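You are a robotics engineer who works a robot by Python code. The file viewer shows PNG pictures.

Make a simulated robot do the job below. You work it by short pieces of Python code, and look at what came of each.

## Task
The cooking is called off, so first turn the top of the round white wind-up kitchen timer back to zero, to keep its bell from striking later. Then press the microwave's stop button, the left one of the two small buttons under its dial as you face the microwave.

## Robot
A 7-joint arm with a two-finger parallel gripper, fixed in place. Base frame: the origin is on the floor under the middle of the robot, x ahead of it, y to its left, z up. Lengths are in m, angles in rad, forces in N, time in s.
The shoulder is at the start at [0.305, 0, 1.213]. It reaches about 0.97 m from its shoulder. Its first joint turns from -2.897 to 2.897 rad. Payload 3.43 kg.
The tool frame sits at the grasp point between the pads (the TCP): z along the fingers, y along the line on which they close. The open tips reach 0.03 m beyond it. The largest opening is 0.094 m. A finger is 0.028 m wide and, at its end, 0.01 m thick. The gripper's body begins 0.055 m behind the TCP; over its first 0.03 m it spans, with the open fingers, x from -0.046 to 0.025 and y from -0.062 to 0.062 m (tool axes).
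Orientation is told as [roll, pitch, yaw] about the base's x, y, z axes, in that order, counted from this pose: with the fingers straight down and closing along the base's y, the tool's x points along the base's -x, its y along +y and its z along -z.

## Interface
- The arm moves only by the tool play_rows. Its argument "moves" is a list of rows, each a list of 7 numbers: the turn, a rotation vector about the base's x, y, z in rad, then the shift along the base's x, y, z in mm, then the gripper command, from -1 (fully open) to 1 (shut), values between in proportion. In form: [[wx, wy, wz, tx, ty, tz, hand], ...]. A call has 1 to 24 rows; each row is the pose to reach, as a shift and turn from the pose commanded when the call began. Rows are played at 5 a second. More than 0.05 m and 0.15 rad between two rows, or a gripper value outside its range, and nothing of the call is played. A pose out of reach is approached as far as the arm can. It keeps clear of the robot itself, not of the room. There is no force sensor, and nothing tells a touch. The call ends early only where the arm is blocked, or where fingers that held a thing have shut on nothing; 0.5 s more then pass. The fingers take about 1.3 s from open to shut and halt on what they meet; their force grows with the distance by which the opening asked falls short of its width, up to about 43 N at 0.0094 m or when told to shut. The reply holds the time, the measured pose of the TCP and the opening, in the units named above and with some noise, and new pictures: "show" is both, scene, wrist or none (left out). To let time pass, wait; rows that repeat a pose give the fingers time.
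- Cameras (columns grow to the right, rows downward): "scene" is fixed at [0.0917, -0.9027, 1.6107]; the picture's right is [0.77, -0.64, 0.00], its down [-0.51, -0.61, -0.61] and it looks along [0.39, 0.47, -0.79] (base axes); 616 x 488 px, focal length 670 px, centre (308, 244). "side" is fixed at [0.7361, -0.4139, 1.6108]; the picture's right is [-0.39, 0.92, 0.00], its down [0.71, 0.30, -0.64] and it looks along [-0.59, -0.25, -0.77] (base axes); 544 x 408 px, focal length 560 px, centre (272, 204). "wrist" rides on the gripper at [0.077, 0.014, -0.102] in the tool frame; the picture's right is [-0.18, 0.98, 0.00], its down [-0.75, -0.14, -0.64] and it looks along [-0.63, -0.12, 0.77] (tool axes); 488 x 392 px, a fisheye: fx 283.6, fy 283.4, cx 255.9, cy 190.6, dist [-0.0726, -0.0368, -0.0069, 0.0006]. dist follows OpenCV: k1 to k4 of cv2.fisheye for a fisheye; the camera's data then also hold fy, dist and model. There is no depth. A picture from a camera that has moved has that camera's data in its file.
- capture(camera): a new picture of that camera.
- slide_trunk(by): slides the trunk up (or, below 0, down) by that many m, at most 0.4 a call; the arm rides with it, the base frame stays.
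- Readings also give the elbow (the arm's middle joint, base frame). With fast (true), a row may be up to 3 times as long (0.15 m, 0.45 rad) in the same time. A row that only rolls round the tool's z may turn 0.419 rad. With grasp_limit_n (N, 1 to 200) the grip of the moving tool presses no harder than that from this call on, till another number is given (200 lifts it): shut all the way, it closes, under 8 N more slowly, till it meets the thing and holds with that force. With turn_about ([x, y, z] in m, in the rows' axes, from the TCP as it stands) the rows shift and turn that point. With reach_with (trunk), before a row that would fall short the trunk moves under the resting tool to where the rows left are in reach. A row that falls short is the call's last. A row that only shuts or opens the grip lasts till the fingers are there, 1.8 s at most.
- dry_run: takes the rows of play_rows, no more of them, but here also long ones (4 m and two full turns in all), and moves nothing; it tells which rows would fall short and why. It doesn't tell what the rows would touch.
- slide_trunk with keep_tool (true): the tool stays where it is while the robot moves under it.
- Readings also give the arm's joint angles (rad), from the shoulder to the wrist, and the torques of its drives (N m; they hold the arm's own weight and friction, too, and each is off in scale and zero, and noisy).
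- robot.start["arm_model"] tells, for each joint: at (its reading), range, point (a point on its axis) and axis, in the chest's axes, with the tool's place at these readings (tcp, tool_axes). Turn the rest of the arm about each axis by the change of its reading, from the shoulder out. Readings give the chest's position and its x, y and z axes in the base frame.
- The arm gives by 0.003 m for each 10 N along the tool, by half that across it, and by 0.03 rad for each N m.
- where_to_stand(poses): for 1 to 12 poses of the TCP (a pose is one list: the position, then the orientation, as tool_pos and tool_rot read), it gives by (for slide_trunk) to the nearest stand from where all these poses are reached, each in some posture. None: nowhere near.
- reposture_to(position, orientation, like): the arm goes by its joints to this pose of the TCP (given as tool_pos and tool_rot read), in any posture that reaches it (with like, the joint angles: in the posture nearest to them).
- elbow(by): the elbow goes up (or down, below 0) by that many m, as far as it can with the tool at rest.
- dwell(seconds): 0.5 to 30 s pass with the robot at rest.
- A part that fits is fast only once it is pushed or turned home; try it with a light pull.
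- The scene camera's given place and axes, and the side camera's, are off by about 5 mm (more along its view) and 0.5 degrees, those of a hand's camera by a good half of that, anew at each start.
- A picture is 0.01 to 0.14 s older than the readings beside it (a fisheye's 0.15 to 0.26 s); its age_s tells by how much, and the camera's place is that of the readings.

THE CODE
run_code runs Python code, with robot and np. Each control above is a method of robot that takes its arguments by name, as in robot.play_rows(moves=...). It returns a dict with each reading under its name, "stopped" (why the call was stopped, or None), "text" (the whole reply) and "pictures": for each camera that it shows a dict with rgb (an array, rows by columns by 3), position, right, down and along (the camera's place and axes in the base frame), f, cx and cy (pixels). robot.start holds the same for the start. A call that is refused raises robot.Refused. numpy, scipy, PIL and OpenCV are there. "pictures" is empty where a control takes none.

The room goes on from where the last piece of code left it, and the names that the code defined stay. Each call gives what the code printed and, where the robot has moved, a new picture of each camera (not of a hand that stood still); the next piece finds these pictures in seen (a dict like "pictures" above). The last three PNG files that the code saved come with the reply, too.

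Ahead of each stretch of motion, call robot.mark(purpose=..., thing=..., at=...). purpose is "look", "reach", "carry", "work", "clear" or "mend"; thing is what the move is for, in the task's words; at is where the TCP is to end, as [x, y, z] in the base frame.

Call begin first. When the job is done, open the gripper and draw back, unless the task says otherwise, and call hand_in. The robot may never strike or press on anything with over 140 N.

Request:
begin()

```text
The code runs in /workdir/runs/start0.
clock: 0.0
tool_pos: [0.3245, -0.4141, 1.1681]
tool_rot: [0.0, 0.003, 0.001]
grip_width: 0.0942
joint angles: [0.562, 1.682, 1.196, 2.112, -1.869, -1.829, -2.735]
joint torques: [0.87, 22.52, -8.2, -0.46, 0.11, -0.21, -0.28]
elbow: [0.6249, -0.2432, 1.2715]
trunk travel left (down, up): [-0.328, 0.162]
chest position: [0.3072, -0.0006, 1.2109]
chest axes: [[1.0, 0.0, -0.0013], [0.0, 1.0, 0.0006], [0.0013, -0.0006, 1.0]]
at 0 s; pictures: scene, wrist, side
```

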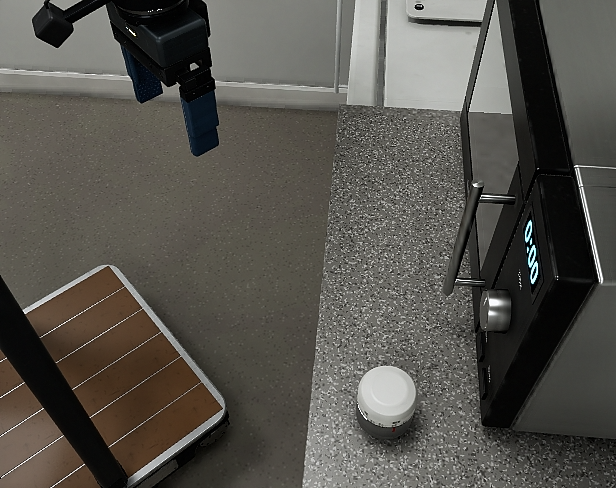

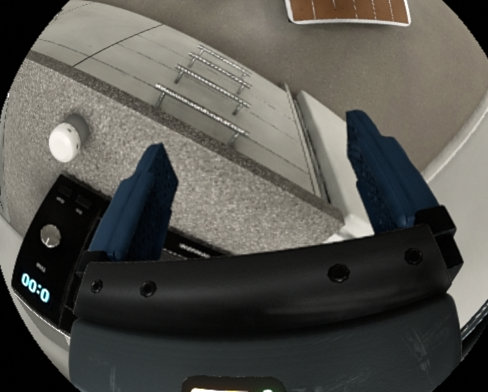

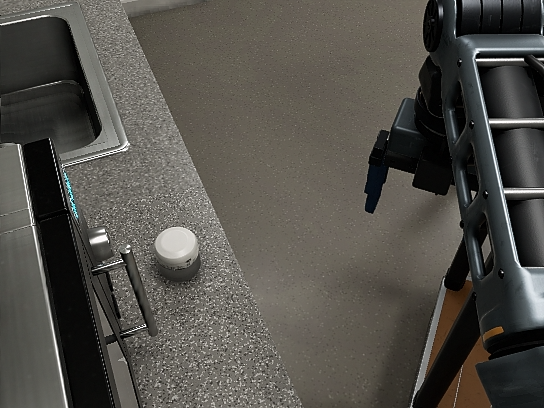

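```python
import cv2, json
from PIL import Image
S=robot.start
for k,v in S.items():
    if k!='pictures': print(k, v)
for c,p in S['pictures'].items():
    print(c,{k:v for k,v in p.items() if k!='rgb'})
def crop(p,box,s,name):
    im=p['rgb'] if isinstance(p,dict) else p
    x0,y0,x1,y1=box
    o=cv2.resize(np.clip(im[y0:y1,x0:x1],0,255).astype(np.uint8),None,fx=s,fy=s,interpolation=cv2.INTER_CUBIC)
    Image.fromarray(o).save(name)
P=S['pictures']
crop(P['scene'],(340,350,440,450),9,'a.png')
crop(P['side'],(130,205,230,305),9,'b.png')
crop(P['wrist'],(0,100,140,320),5,'c.png')
```

```text
stopped None
text clock: 0.0
tool_pos: [0.3245, -0.4141, 1.1681]
tool_rot: [0.0, 0.003, 0.001]
grip_width: 0.0942
joint angles: [0.562, 1.682, 1.196, 2.112, -1.869, -1.829, -2.735]
joint torques: [0.87, 22.52, -8.2, -0.46, 0.11, -0.21, -0.28]
elbow: [0.6249, -0.2432, 1.2715]
trunk travel left (down, up): [-0.328, 0.162]
chest position: [0.3072, -0.0006, 1.2109]
chest axes: [[1.0, 0.0, -0.0013], [0.0, 1.0, 0.0006], [0.0013, -0.0006, 1.0]]
clock 0.0
tool_pos [0.3245, -0.4141, 1.1681]
tool_rot [0.0, 0.003, 0.001]
grip_width 0.0942
joint angles [0.562, 1.682, 1.196, 2.112, -1.869, -1.829, -2.735]
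joint torques [0.87, 22.52, -8.2, -0.46, 0.11, -0.21, -0.28]
elbow [0.6249, -0.2432, 1.2715]
trunk travel left (down, up) [-0.328, 0.162]
chest position [0.3072, -0.0006, 1.2109]
chest axes [[1.0, 0.0, -0.0013], [0.0, 1.0, 0.0006], [0.0013, -0.0006, 1.0]]
arm_model {'at': [0.56112, 1.68337, 1.19485, 2.11237, -1.86907, -1.82858, -2.73458], 'range': [[-2.86234, 2.86234], [-1.46608, 2.16421], [-2.56563, 2.56563], [0.03491, 2.56563], [-2.86234, 2.86234], [-2.00713, 2.00713], [-3.00197, 3.00197]], 'point': [[-0.0017, 0.0008, 0.1013], [-0.0016, 0.0008, 0.0013], [0.1, -0.0631, 0.015], [0.3165, -0.2421, 0.0613], [0.2324, -0.319, 0.1015], [0.0167, -0.412, 0.1631], [0.0168, -0.4121, 0.0931]], 'axis': [[0.0013, -0.0006, -1.0], [-0.5322, -0.8466, -0.0002], [0.8411, -0.5287, 0.1138], [-0.1057, -0.367, -0.9242], [-0.8881, -0.3832, 0.2538], [-0.3965, 0.918, -0.0012], [0.0016, -0.0006, -1.0]], 'slides': [False, False, False, False, False, False, False], 'tcp': [0.0171, -0.4122, -0.0419], 'tool_axes': [[-1.0, -0.0006, -0.0016], [-0.0006, 1.0, -0.0006], [0.0016, -0.0006, -1.0]]}
scene {'position': array([ 0.0917, -0.9027,  1.6107]), 'right': array([ 0.7674, -0.6412,  0.    ]), 'down': array([-0.5088, -0.6089, -0.6086]), 'along': array([ 0.3902,  0.467 , -0.7935]), 'f': 670.4, 'cx': 308.0, 'cy': 244.0, 'age_s': 0.03}
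wrist {'position': array([ 0.2478, -0.399 ,  1.2688]), 'right': array([1.830e-01, 9.831e-01, 9.000e-04]), 'down': array([ 0.7544, -0.141 ,  0.6411]), 'along': array([ 0.6303, -0.1166, -0.7675]), 'f': 283.6, 'cx': 255.9, 'cy': 190.6, 'fy': 283.4, 'dist': array([-0.0726, -0.0368, -0.0069,  0.0006]), 'model': 'fisheye', 'age_s': 0.189}
side {'position': array([ 0.7361, -0.4139,  1.6108]), 'right': array([-0.3899,  0.9208,  0.    ]), 'down': array([ 0.7069,  0.2993, -0.6408]), 'along': array([-0.5901, -0.2499, -0.7677]), 'f': 560.5, 'cx': 272.0, 'cy': 204.0, 'age_s': 0.026}
at 0 s; pictures: a.png, b.png, c.png
```

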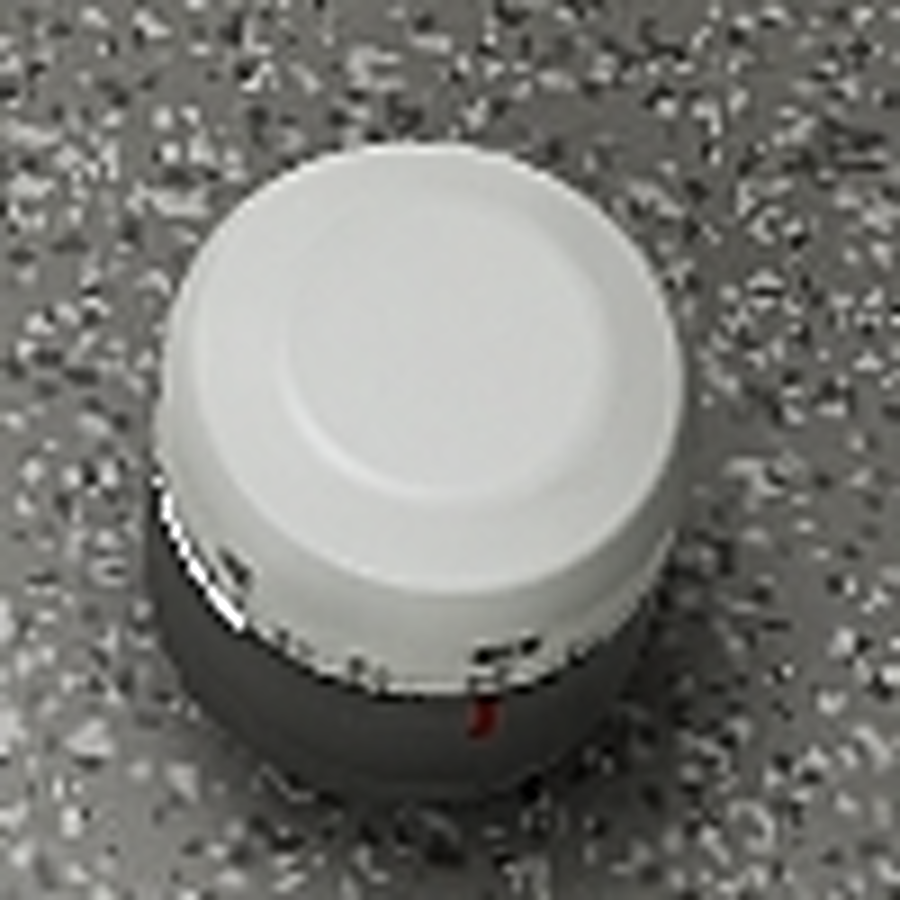

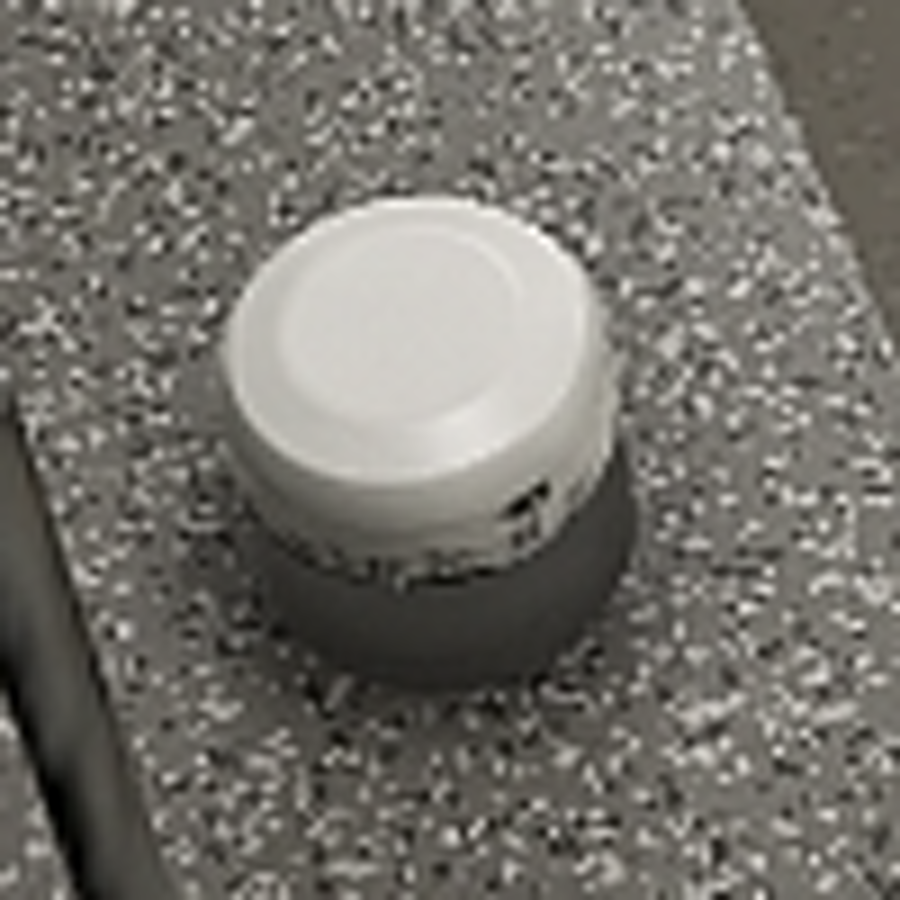

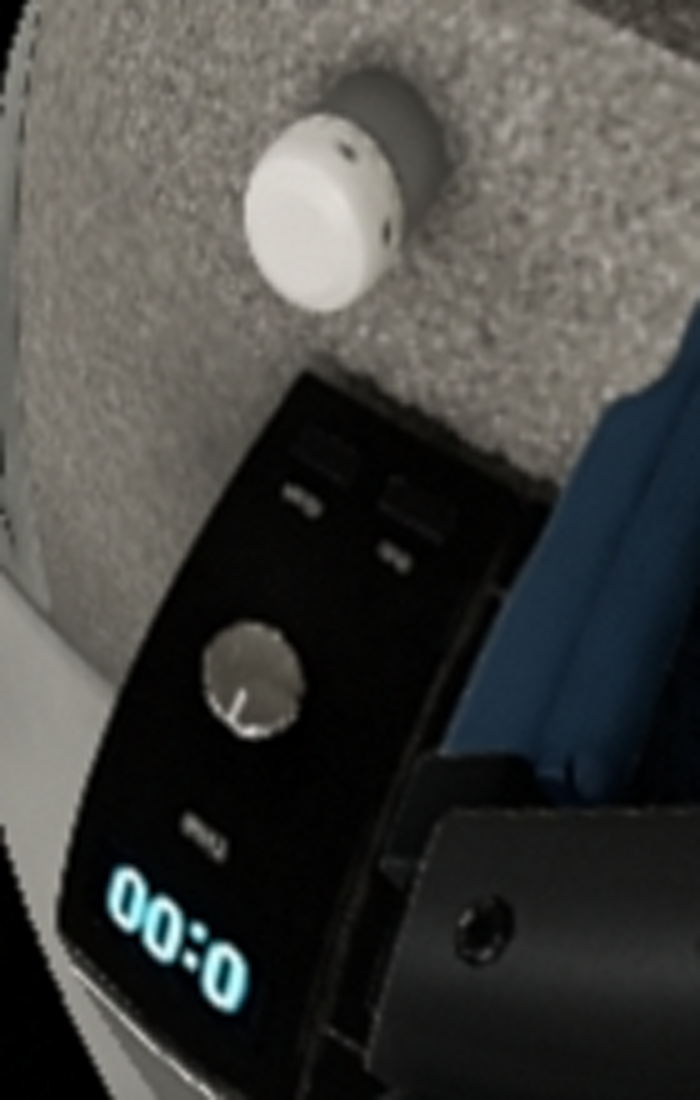

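```python
from scipy.spatial.transform import Rotation as Rot
from scipy.optimize import least_squares
def Rm(p): return np.array([p['right'],p['down'],p['along']],float)
def ray(p,u,v):
    if 'dist' in p:
        K=np.array([[p['f'],0,p['cx']],[0,p['fy'],p['cy']],[0,0,1.]])
        x=(u-p['cx'])/p['f']; y=(v-p['cy'])/p['fy']; td=np.hypot(x,y)
        k=p['dist']; th=np.linspace(0,1.3,5000); f=th*(1+k[0]*th**2+k[1]*th**4+k[2]*th**6+k[3]*th**8)
        m=np.argmax(f); t=np.interp(td,f[:m+1],th[:m+1])
        d=np.array([np.sin(t)*x/max(td,1e-9),np.sin(t)*y/max(td,1e-9),np.cos(t)])
    else:
        d=np.array([(u-p['cx'])/p['f'],(v-p['cy'])/p['f'],1.])
    d=Rm(p).T@d
    return np.array(p['position'],float), d/np.linalg.norm(d)
def proj(p,X):
    X=np.asarray(X,float); c=(X-np.array(p['position']))@Rm(p).T
    if 'dist' in p:
        r=np.hypot(c[...,0],c[...,1]); th=np.arctan2(r,c[...,2]); k=p['dist']
        td=th*(1+k[0]*th**2+k[1]*th**4+k[2]*th**6+k[3]*th**8)
        return np.stack([p['cx']+p['f']*td*c[...,0]/np.maximum(r,1e-9),p['cy']+p['fy']*td*c[...,1]/np.maximum(r,1e-9)],-1)
    return np.stack([p['cx']+p['f']*c[...,0]/c[...,2],p['cy']+p['f']*c[...,1]/c[...,2]],-1)
def tri(obs):
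    A=np.zeros((3,3));b=np.zeros(3)
    for p,u,v in obs:
        o,d=ray(p,u,v);M=np.eye(3)-np.outer(d,d);A+=M;b+=M@o
    X=np.linalg.solve(A,b)
    return X.round(4),[(proj(p,X)-[u,v]).round(1) for p,u,v in obs]
def onz(p,u,v,z):
    o,d=ray(p,u,v); return o+d*(z-o[2])/d[2]
sc,sd,wr=P['scene'],P['side'],P['wrist']
print('top',tri([(sc,340+443/9-.5,350+348/9-.5),(sd,130+402/9-.5,205+322/9-.5),(wr,300/5-.5,100+226/5-.5)]))
print('dial',tri([(sc,484,311),(sd,106,243),(wr,251/5-.5,100+678/5-.5)]))
print('handle top',tri([(sc,477,184),(sd,126,249)]))
print('mw corner',tri([(sc,482,426),(wr,306/5-.5,100+372/5-.5)]))
def bright(p,g=0.5): 
    return (255*(p['rgb']/255.)**g)
crop(bright(sc),(430,160,616,450),4,'a.png')
crop(bright(sd),(10,130,210,370),5,'b.png')
crop(bright(wr),(0,0,488,392),2.5,'c.png')
```

```text
top (array([ 0.3521, -0.7252,  0.9658]), [array([2.1, 2.1]), array([ 1.8, -2.1]), array([1.5, 1. ])])
dial (array([ 0.4431, -0.7532,  1.0637]), [array([ 5.8, -1.1]), array([ 2.1, -4.3]), array([ 2.2, -1.6])])
handle top (array([ 0.4896, -0.6772,  1.1449]), [array([2. , 0.2]), array([ 1.8, -0.2])])
mw corner (array([ 0.4165, -0.806 ,  0.9273]), [array([ 1.8, -1.9]), array([-0.3, -1.4])])
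at 0 s; pictures: a.png, b.png, c.png
```

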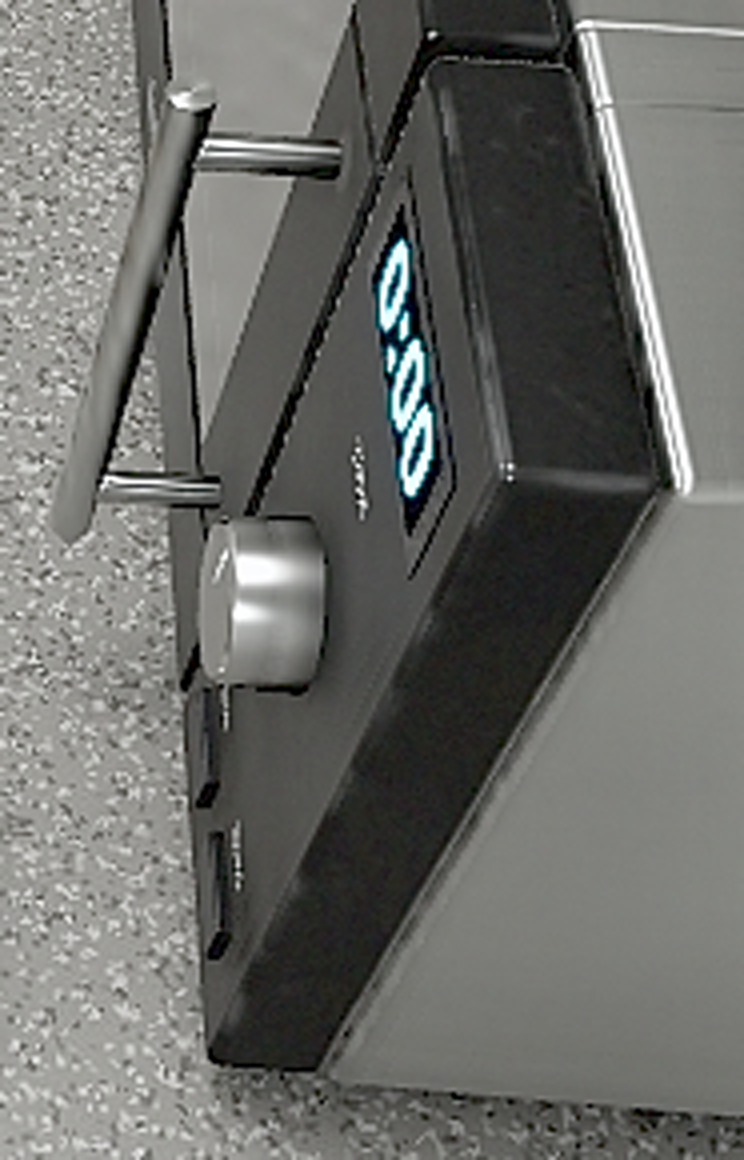

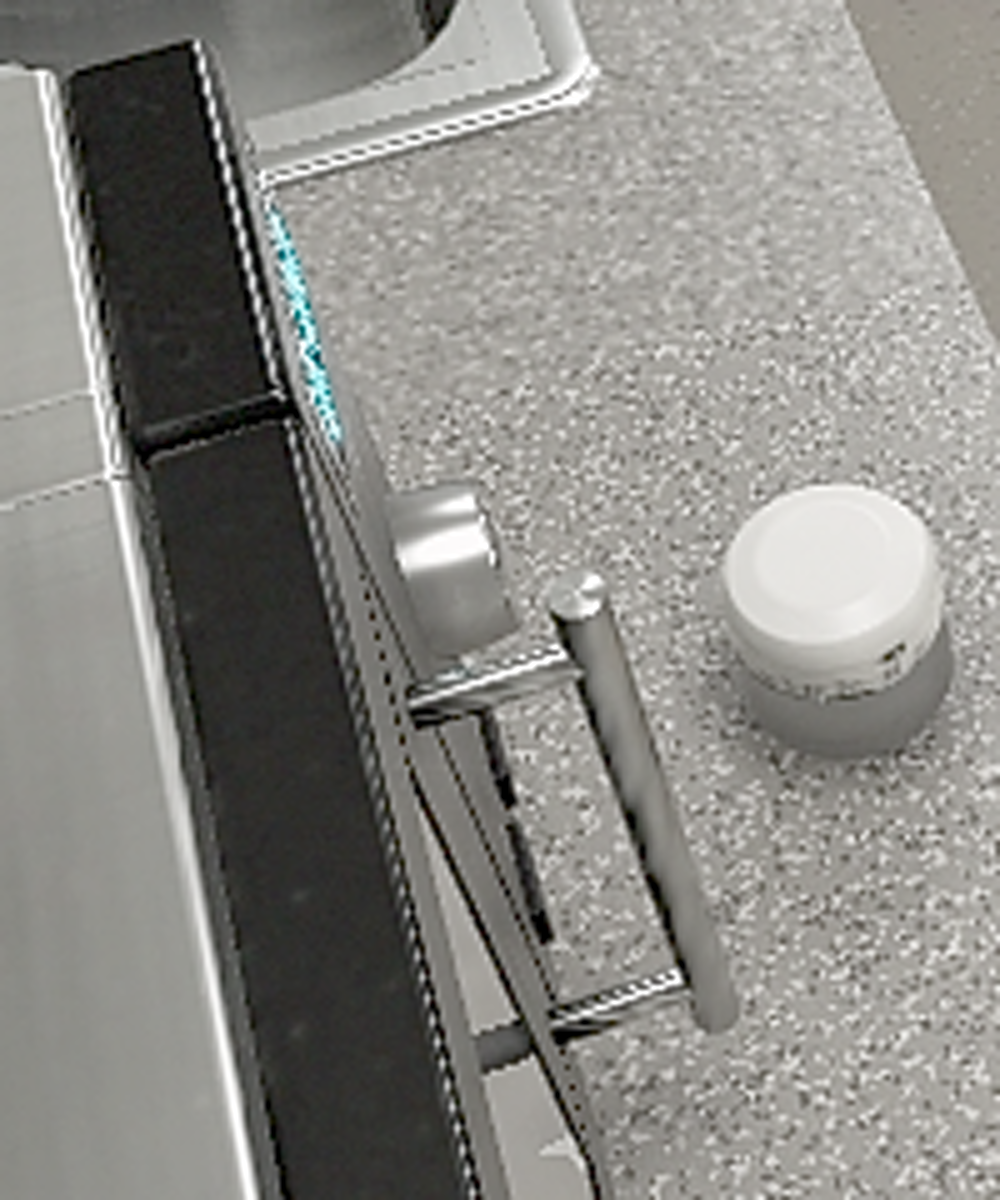

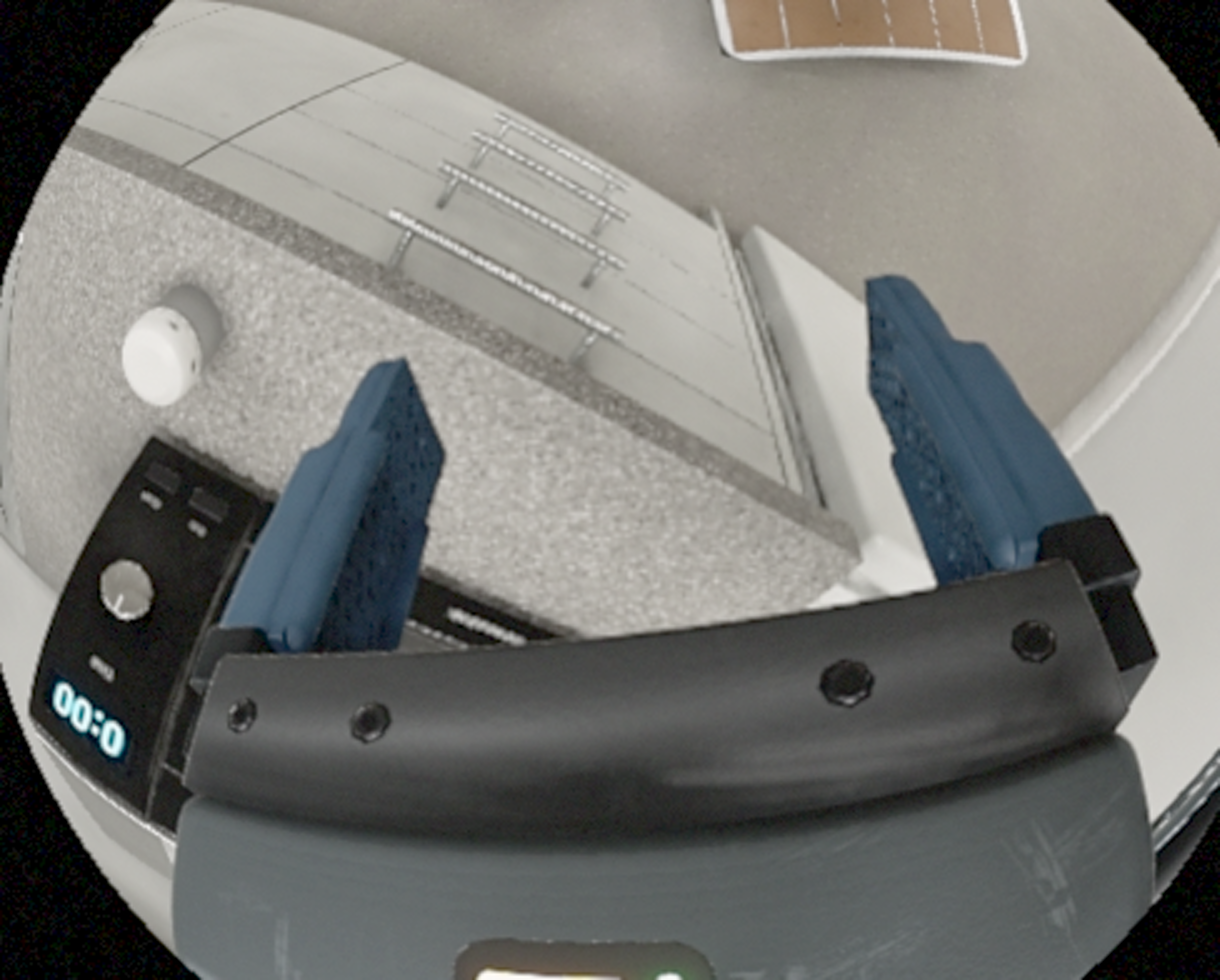

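```python
def cap(c,n=6):
    ims=[]
    for i in range(n):
        r=robot.capture(camera=c); p=r['pictures'][c]; ims.append(p['rgb'].astype(float))
    q=dict(p); q['rgb']=np.mean(ims,0); q['clock']=r.get('clock')
    return q
sc0,sd0,wr0=cap('scene'),cap('side'),cap('wrist')
print(sc0['clock'],sd0['clock'],wr0['clock'], wr0['position'],wr0['along'])
def circ(c,r,z,n=90):
    a=np.linspace(0,2*np.pi,n); return np.stack([c[0]+r*np.cos(a),c[1]+r*np.sin(a),np.full(n,z)],-1)
def over(p,box,s,curves,name=None,g=1.0):
    x0,y0,x1,y1=box
    im=255*(np.clip(p['rgb'],0,255)/255.)**g
    o=cv2.resize(im[y0:y1,x0:x1].astype(np.uint8),None,fx=s,fy=s,interpolation=cv2.INTER_CUBIC)
    for C in curves:
        uv=(proj(p,np.atleast_2d(C))-[x0,y0]+.5)*s
        for u in uv: cv2.circle(o,(int(u[0]),int(u[1])),2 if len(uv)>1 else 4,(0,255,0),-1)
    if name: Image.fromarray(o).save(name)
    return o
c=(0.352,-0.725)
cv=[circ(c,.019,.966),circ(c,.028,.960),circ(c,.032,.935),circ(c,.033,.905)]
over(sc0,(340,350,440,450),9,cv,'a.png',.7);over(sd0,(130,205,230,305),9,cv,'b.png',.7);over(wr0,(35,100,105,175),12,cv,'c.png',1.3);
```

```text
None None None [ 0.2478 -0.399   1.2688] [ 0.6303 -0.1166 -0.7675]
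at 0 s; pictures: a.png, b.png, c.png
```

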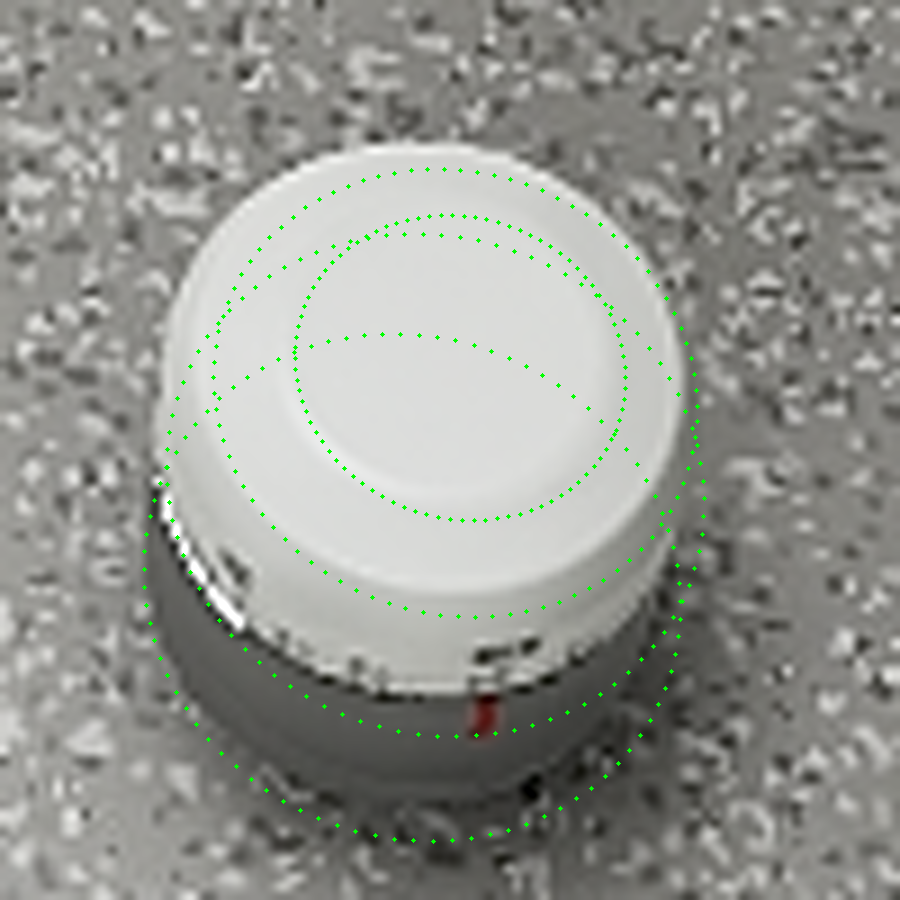

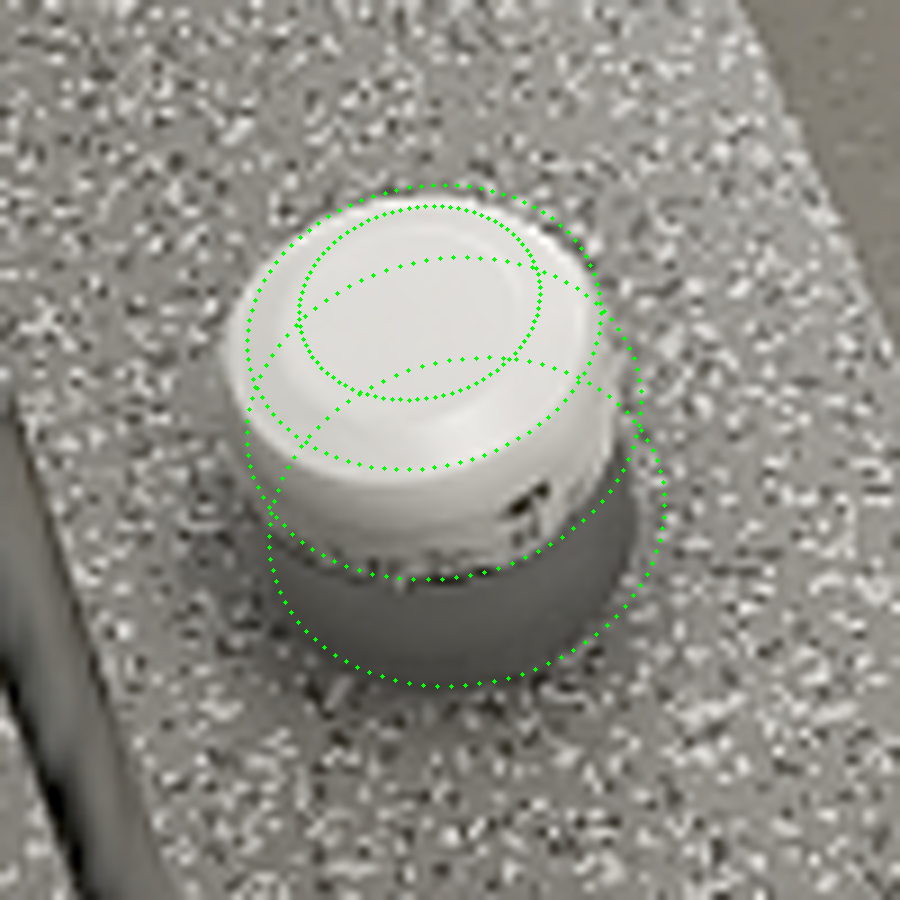

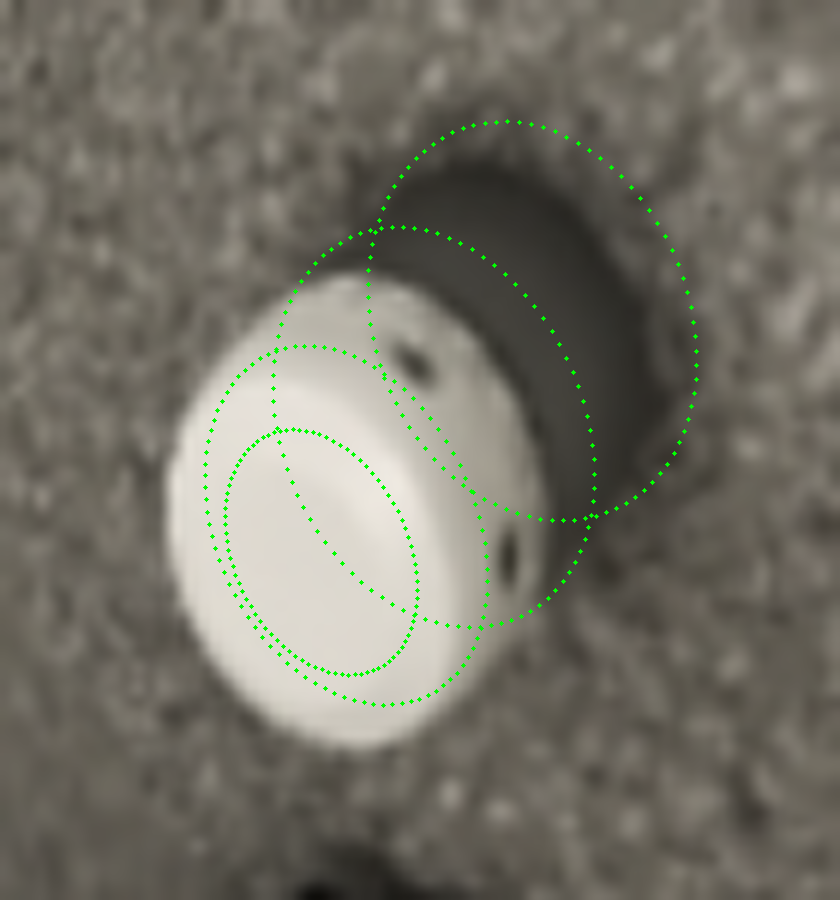

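```python
def unwrap(p,c,r,z0,z1,a0=-180,a1=180,s=5,g=1.0):
    a=np.radians(np.arange(a0,a1,1/s)); ds=r*np.radians(1/s); z=np.arange(z1,z0,-ds)
    A,Z=np.meshgrid(a,z); X=np.stack([c[0]+r*np.cos(A),c[1]+r*np.sin(A),Z],-1)
    uv=proj(p,X).astype(np.float32)
    im=(255*(np.clip(p['rgb'],0,255)/255.)**g).astype(np.float32)
    o=cv2.remap(im,uv[...,0],uv[...,1],cv2.INTER_CUBIC)
    n=np.stack([np.cos(A),np.sin(A),0*A],-1); vis=((np.array(p['position'])-X)*n).sum(-1)>0
    o[~vis]=(0,0,60); o=np.clip(o,0,255).astype(np.uint8)
    for d in range(int(np.ceil(a0/10)*10),a1,10):
        x=int((d-a0)*s); cv2.line(o,(x,0),(x,8),(255,0,0),1)
        if d%30==0: cv2.putText(o,str(d),(x-12,24),0,.55,(255,0,0),1)
    return o
ztop=.966
cs=onz(sc0,340+443/9-.5,350+348/9-.5,ztop); cd=onz(sd0,130+402/9-.5,205+322/9-.5,ztop); cw=onz(wr0,35+287/12-.5,100+556/12-.5,ztop)
print(cs,cd,cw)
o=np.vstack([unwrap(p,c,.0305,.91,.966,0,360,5) for p,c in((sc0,cs),(sd0,cd),(wr0,cw))]); Image.fromarray(o).save('a.png')
```

```text
[ 0.35197634 -0.72216527  0.966     ] [ 0.35656238 -0.72567228  0.966     ] [ 0.35025208 -0.7313583   0.966     ]
at 0 s; pictures: a.png
```

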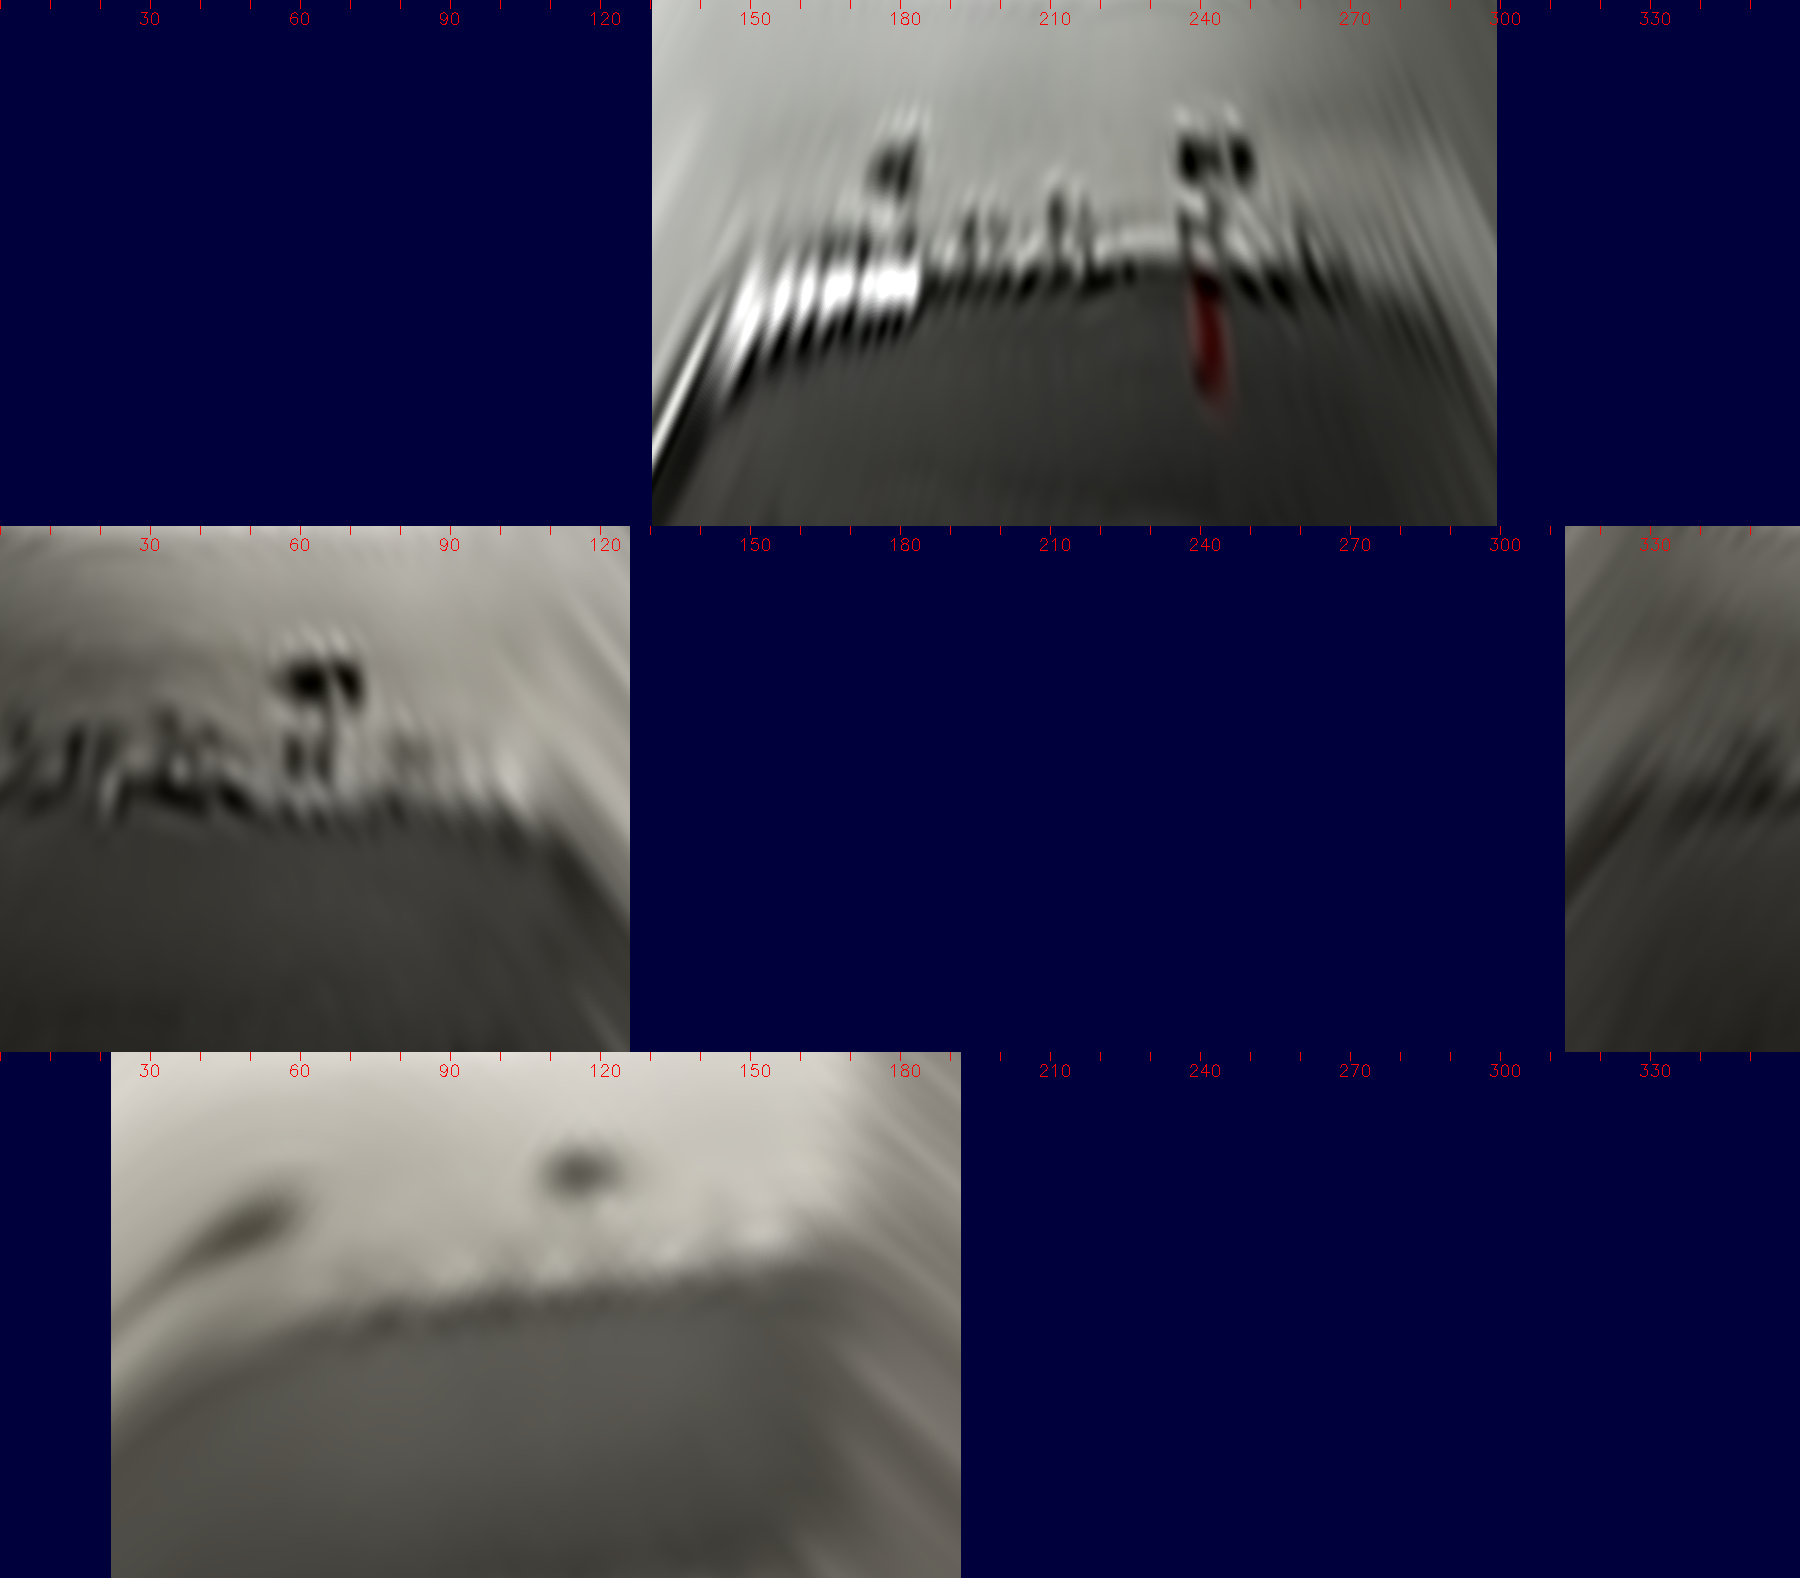

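```python
print('top right front corner',tri([(sc0,430+505/4-.5,160+470/4-.5),(sd0,10+200/5-.5,130+42/5-.5),(wr0,30/2.5,712/2.5)]))
print('top panel/door',tri([(sc0,430+428/4-.5,160+62/4-.5),(sd0,10+290/5-.5,130+398/5-.5),(wr0,146/2.5,815/2.5)]))
print('handle bottom',tri([(sc0,430+68/4-.5,160+532/4-.5),(sd0,10+715/5-.5,130+1015/5-.5)]))
print('stop',tri([(sc0,430+203/4-.5,160+745/4-.5),(sd0,10+535/5-.5,130+885/5-.5),(wr0,415/5-.5,100+508/5-.5)]))
print('start',tri([(sc0,430+212/4-.5,160+895/4-.5),(sd0,10+502/5-.5,130+755/5-.5),(wr0,325/5-.5,100+455/5-.5)]))
for z in (1.19,):
    a=onz(sd0,10+200/5,130+42/5,z); b=onz(sd0,10+470/5,130+1200/5,z); print(a,b,np.degrees(np.arctan2(*(b-a)[1::-1])))
    a=onz(sc0,556,277,z); b=onz(sc0,497,0,z); print(a,b,np.degrees(np.arctan2(*(b-a)[1::-1])))
for z in (.9,.91,.92):
    print(z,onz(sc0,339,106,z),onz(sc0,304,487,z),onz(sd0,121,0,z),onz(sd0,303,407,z))
R0=np.diag([-1.,1,-1])
cmd={'p':np.array(S['tool_pos']),'R':Rot.from_euler('xyz',S['tool_rot'])}
def yawR(d): return Rot.from_euler('z',d,degrees=True)
def rows_of(poses):
    return [[*map(float,(R*cmd['R'].inv()).as_rotvec()),*map(float,(np.array(p)-cmd['p'])*1000),float(g)] for p,R,g in poses]
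T=np.array([.352,-.726,.97])
r=robot.dry_run(moves=rows_of([([.346,-.66,1.05],yawR(-80),-1),(T+[0,0,.05],yawR(-110),-1),(T,yawR(-110),-1),(T,yawR(-50),-1),(T,yawR(15),-1)]))
print(r['text'])
crop(bright(sc0,.5),(0,0,260,170),5,'a.png'); crop(bright(sd0,.5),(340,0,544,240),5,'b.png')
```

```text
top right front corner (array([ 0.4218, -0.8035,  1.1951]), [array([ 4.2, -0.4]), array([ 2.5, -1.3]), array([ 0.3, -0.3])])
top panel/door (array([ 0.4964, -0.7263,  1.1963]), [array([ 4.1, -2.9]), array([ 2. , -2.3]), array([ 0.2, -1.9])])
handle bottom (array([ 0.4899, -0.6796,  0.962 ]), [array([2.3, 0.3]), array([ 2.1, -0.4])])
stop (array([ 0.4709, -0.7496,  0.9565]), [array([ 2.8, -0.1]), array([ 0.3, -3.4]), array([ 2.2, -0.7])])
start (array([ 0.4395, -0.7809,  0.956 ]), [array([ 3.2, -0.6]), array([ 0.2, -3.6]), array([ 2.2, -1.1])])
[ 0.42118132 -0.80853815  1.19      ] [ 0.62013021 -0.60606601  1.19      ] 45.50286989407752
[ 0.42328969 -0.80060839  1.19      ] [ 0.6740165  -0.52917812  1.19      ] 47.27058179695709
0.9 [ 0.65583914 -0.30423929  0.9       ] [ 0.23270226 -0.72741279  0.9       ] [-0.25114743 -1.22101863  0.9       ] [ 0.48325486 -0.47829338  0.9       ]
0.91 [ 0.64790135 -0.31266001  0.91      ] [ 0.23071827 -0.72987919  0.91      ] [-0.23725819 -1.20966356  0.91      ] [ 0.48681205 -0.47738745  0.91      ]
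0.92 [ 0.63996355 -0.32108073  0.92      ] [ 0.22873427 -0.7323456   0.92      ] [-0.22336895 -1.19830849  0.92      ] [ 0.49036924 -0.47648153  0.92      ]
every row is in reach
at 0 s; pictures: scene, wrist, side, a.png, b.png
```

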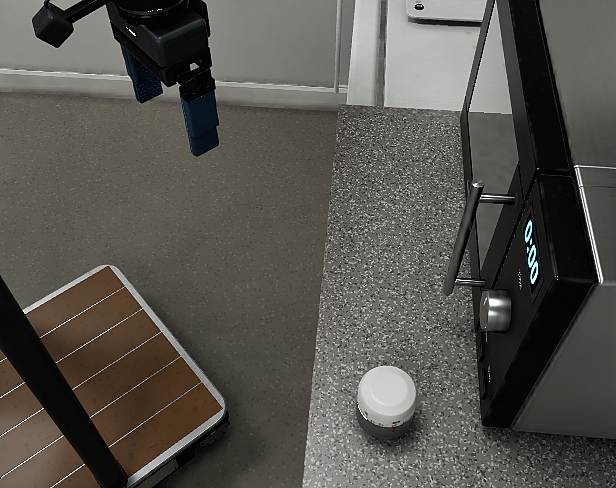

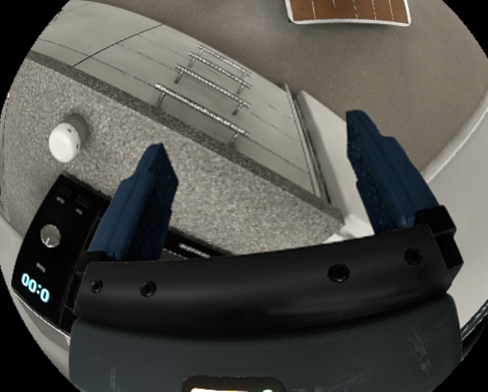

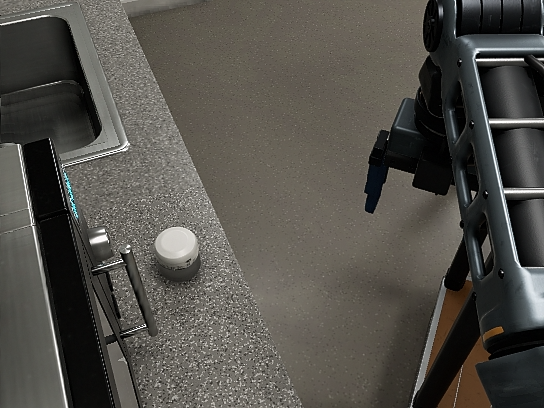

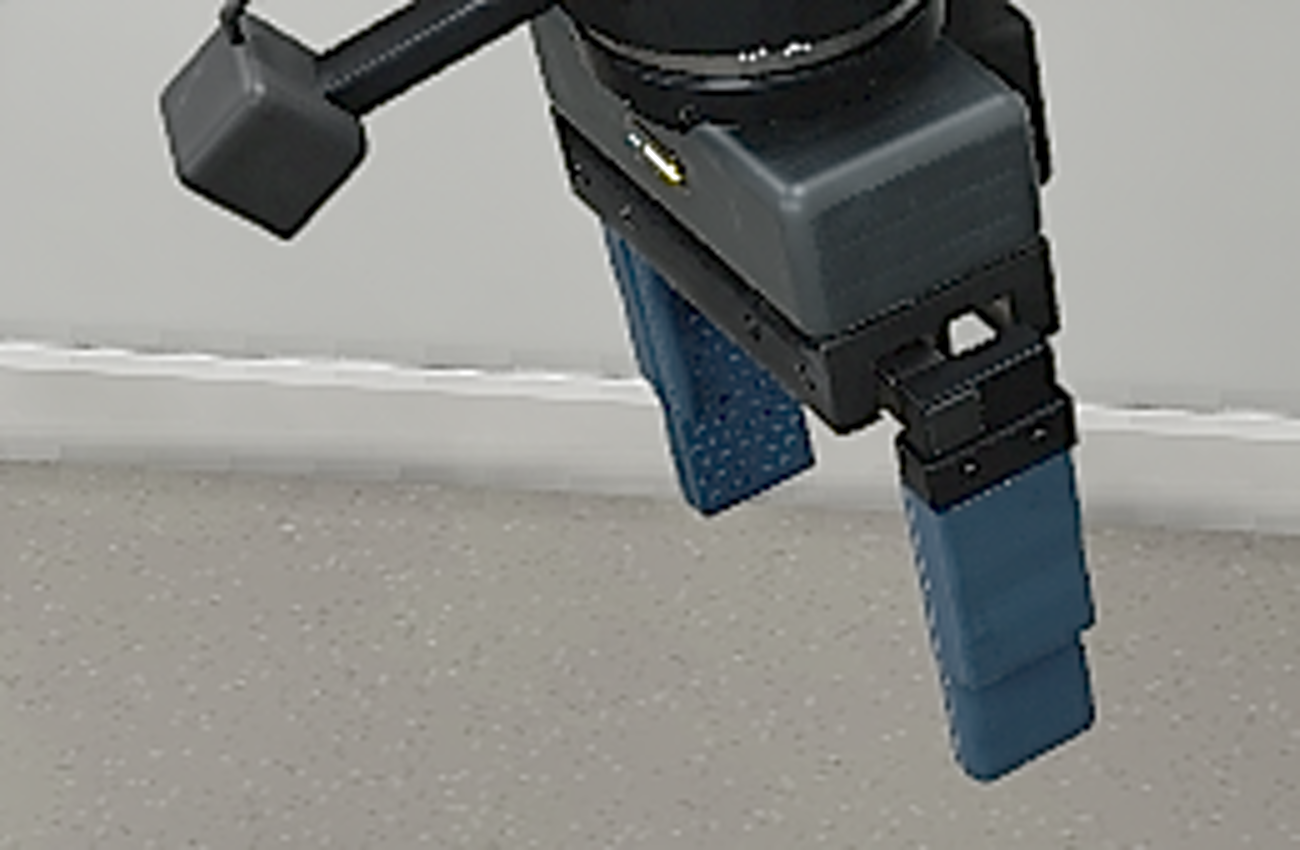

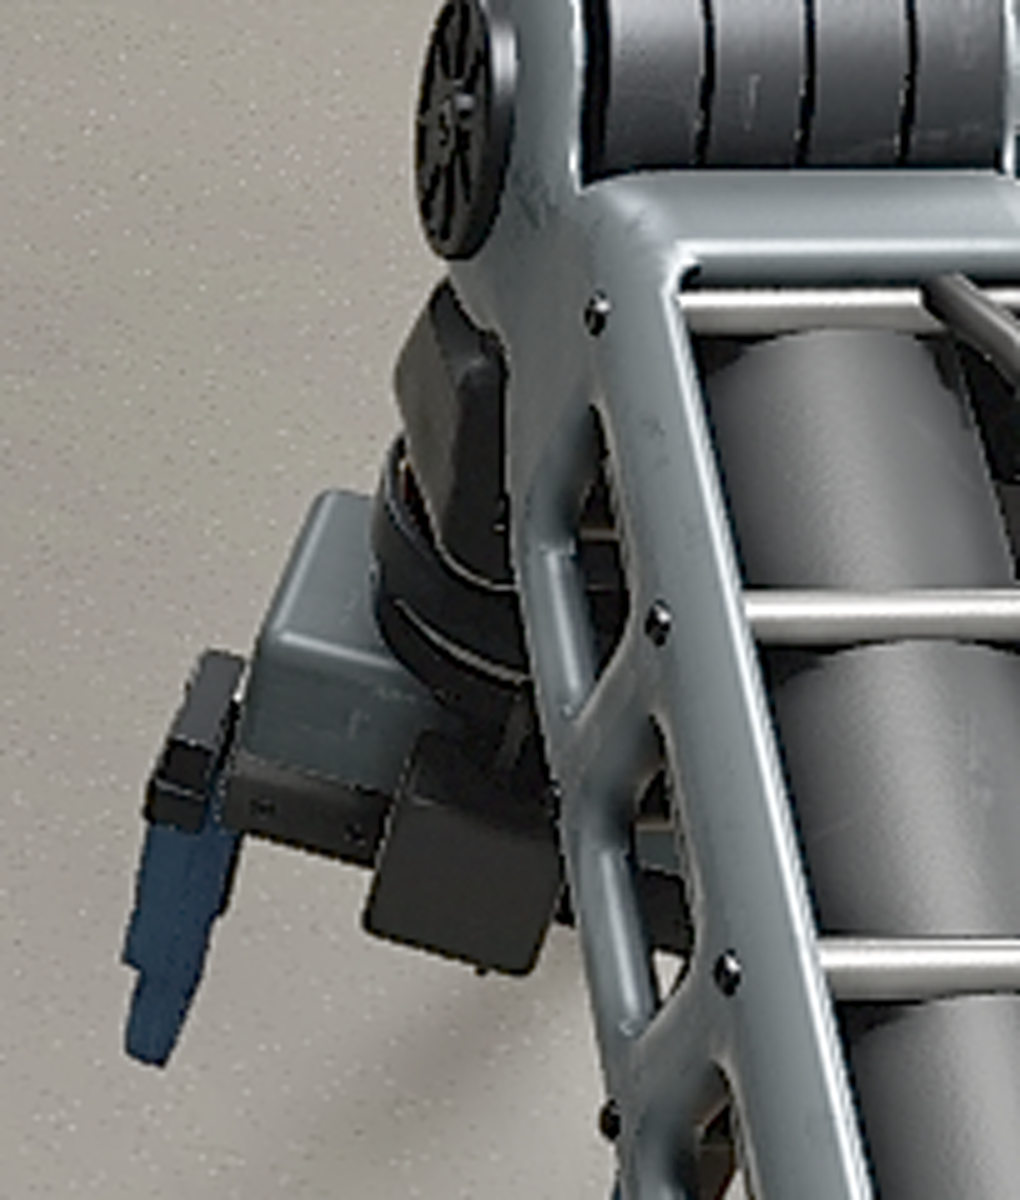

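```python
def ease(n):
    t=np.arange(1,n+1)/n
    return 0.5*t+0.5*(0.5-0.5*np.cos(np.pi*t))
def seg(p0,Ra,p1,Rb,n,g0,g1=None,e=True):
    g1=g0 if g1 is None else g1
    rv=(Rb*Ra.inv()).as_rotvec(); s=ease(n) if e else np.arange(1,n+1)/n
    return [(np.array(p0)+(np.array(p1)-np.array(p0))*u,Rot.from_rotvec(rv*u)*Ra,g0+(g1-g0)*u) for u in s]
log=[]
def play(poses,**kw):
    r=robot.play_rows(moves=rows_of(poses),**kw)
    cmd['p']=np.array(poses[-1][0],float);cmd['R']=poses[-1][1]
    print(r['text']); log.append(r)
    return r
W1=np.array([.346,-.655,1.035])
robot.mark(purpose='reach',thing='top of the kitchen timer',at=[.352,-.726,.972])
r1=play(seg(cmd['p'],cmd['R'],W1,yawR(-75),12,-1))
wr1,sc1,sd1=cap('wrist'),cap('scene'),cap('side')
u=proj(wr1,[.352,-.726,.945]).astype(int); print(u)
o=over(wr1,(u[0]-70,max(0,u[1]-70),u[0]+70,u[1]+70),7,[]); Image.fromarray(o[::-1,::-1]).save('a.png')
```

```text
clock: 2.9
tool_pos: [0.3464, -0.6543, 1.0349]
tool_rot: [-0.002, 0.002, -1.311]
grip_width: 0.0942
joint angles: [0.909, 1.578, 1.492, 1.285, -1.555, -1.648, -0.881]
joint torques: [0.47, 31.49, -8.77, 2.18, 0.09, -0.23, -0.28]
elbow: [0.5223, -0.3384, 1.214]
joints allow a turn about the tool's z of: [3.84, -2.094]
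trunk travel left (down, up): [-0.328, 0.162]
chest position: [0.306, -0.001, 1.2082]
chest axes: [[1.0, 0.0, -0.0013], [0.0, 1.0, 0.0011], [0.0013, -0.0011, 1.0]]
[255 182]
at 3 s; pictures: scene, wrist, side, a.png
```

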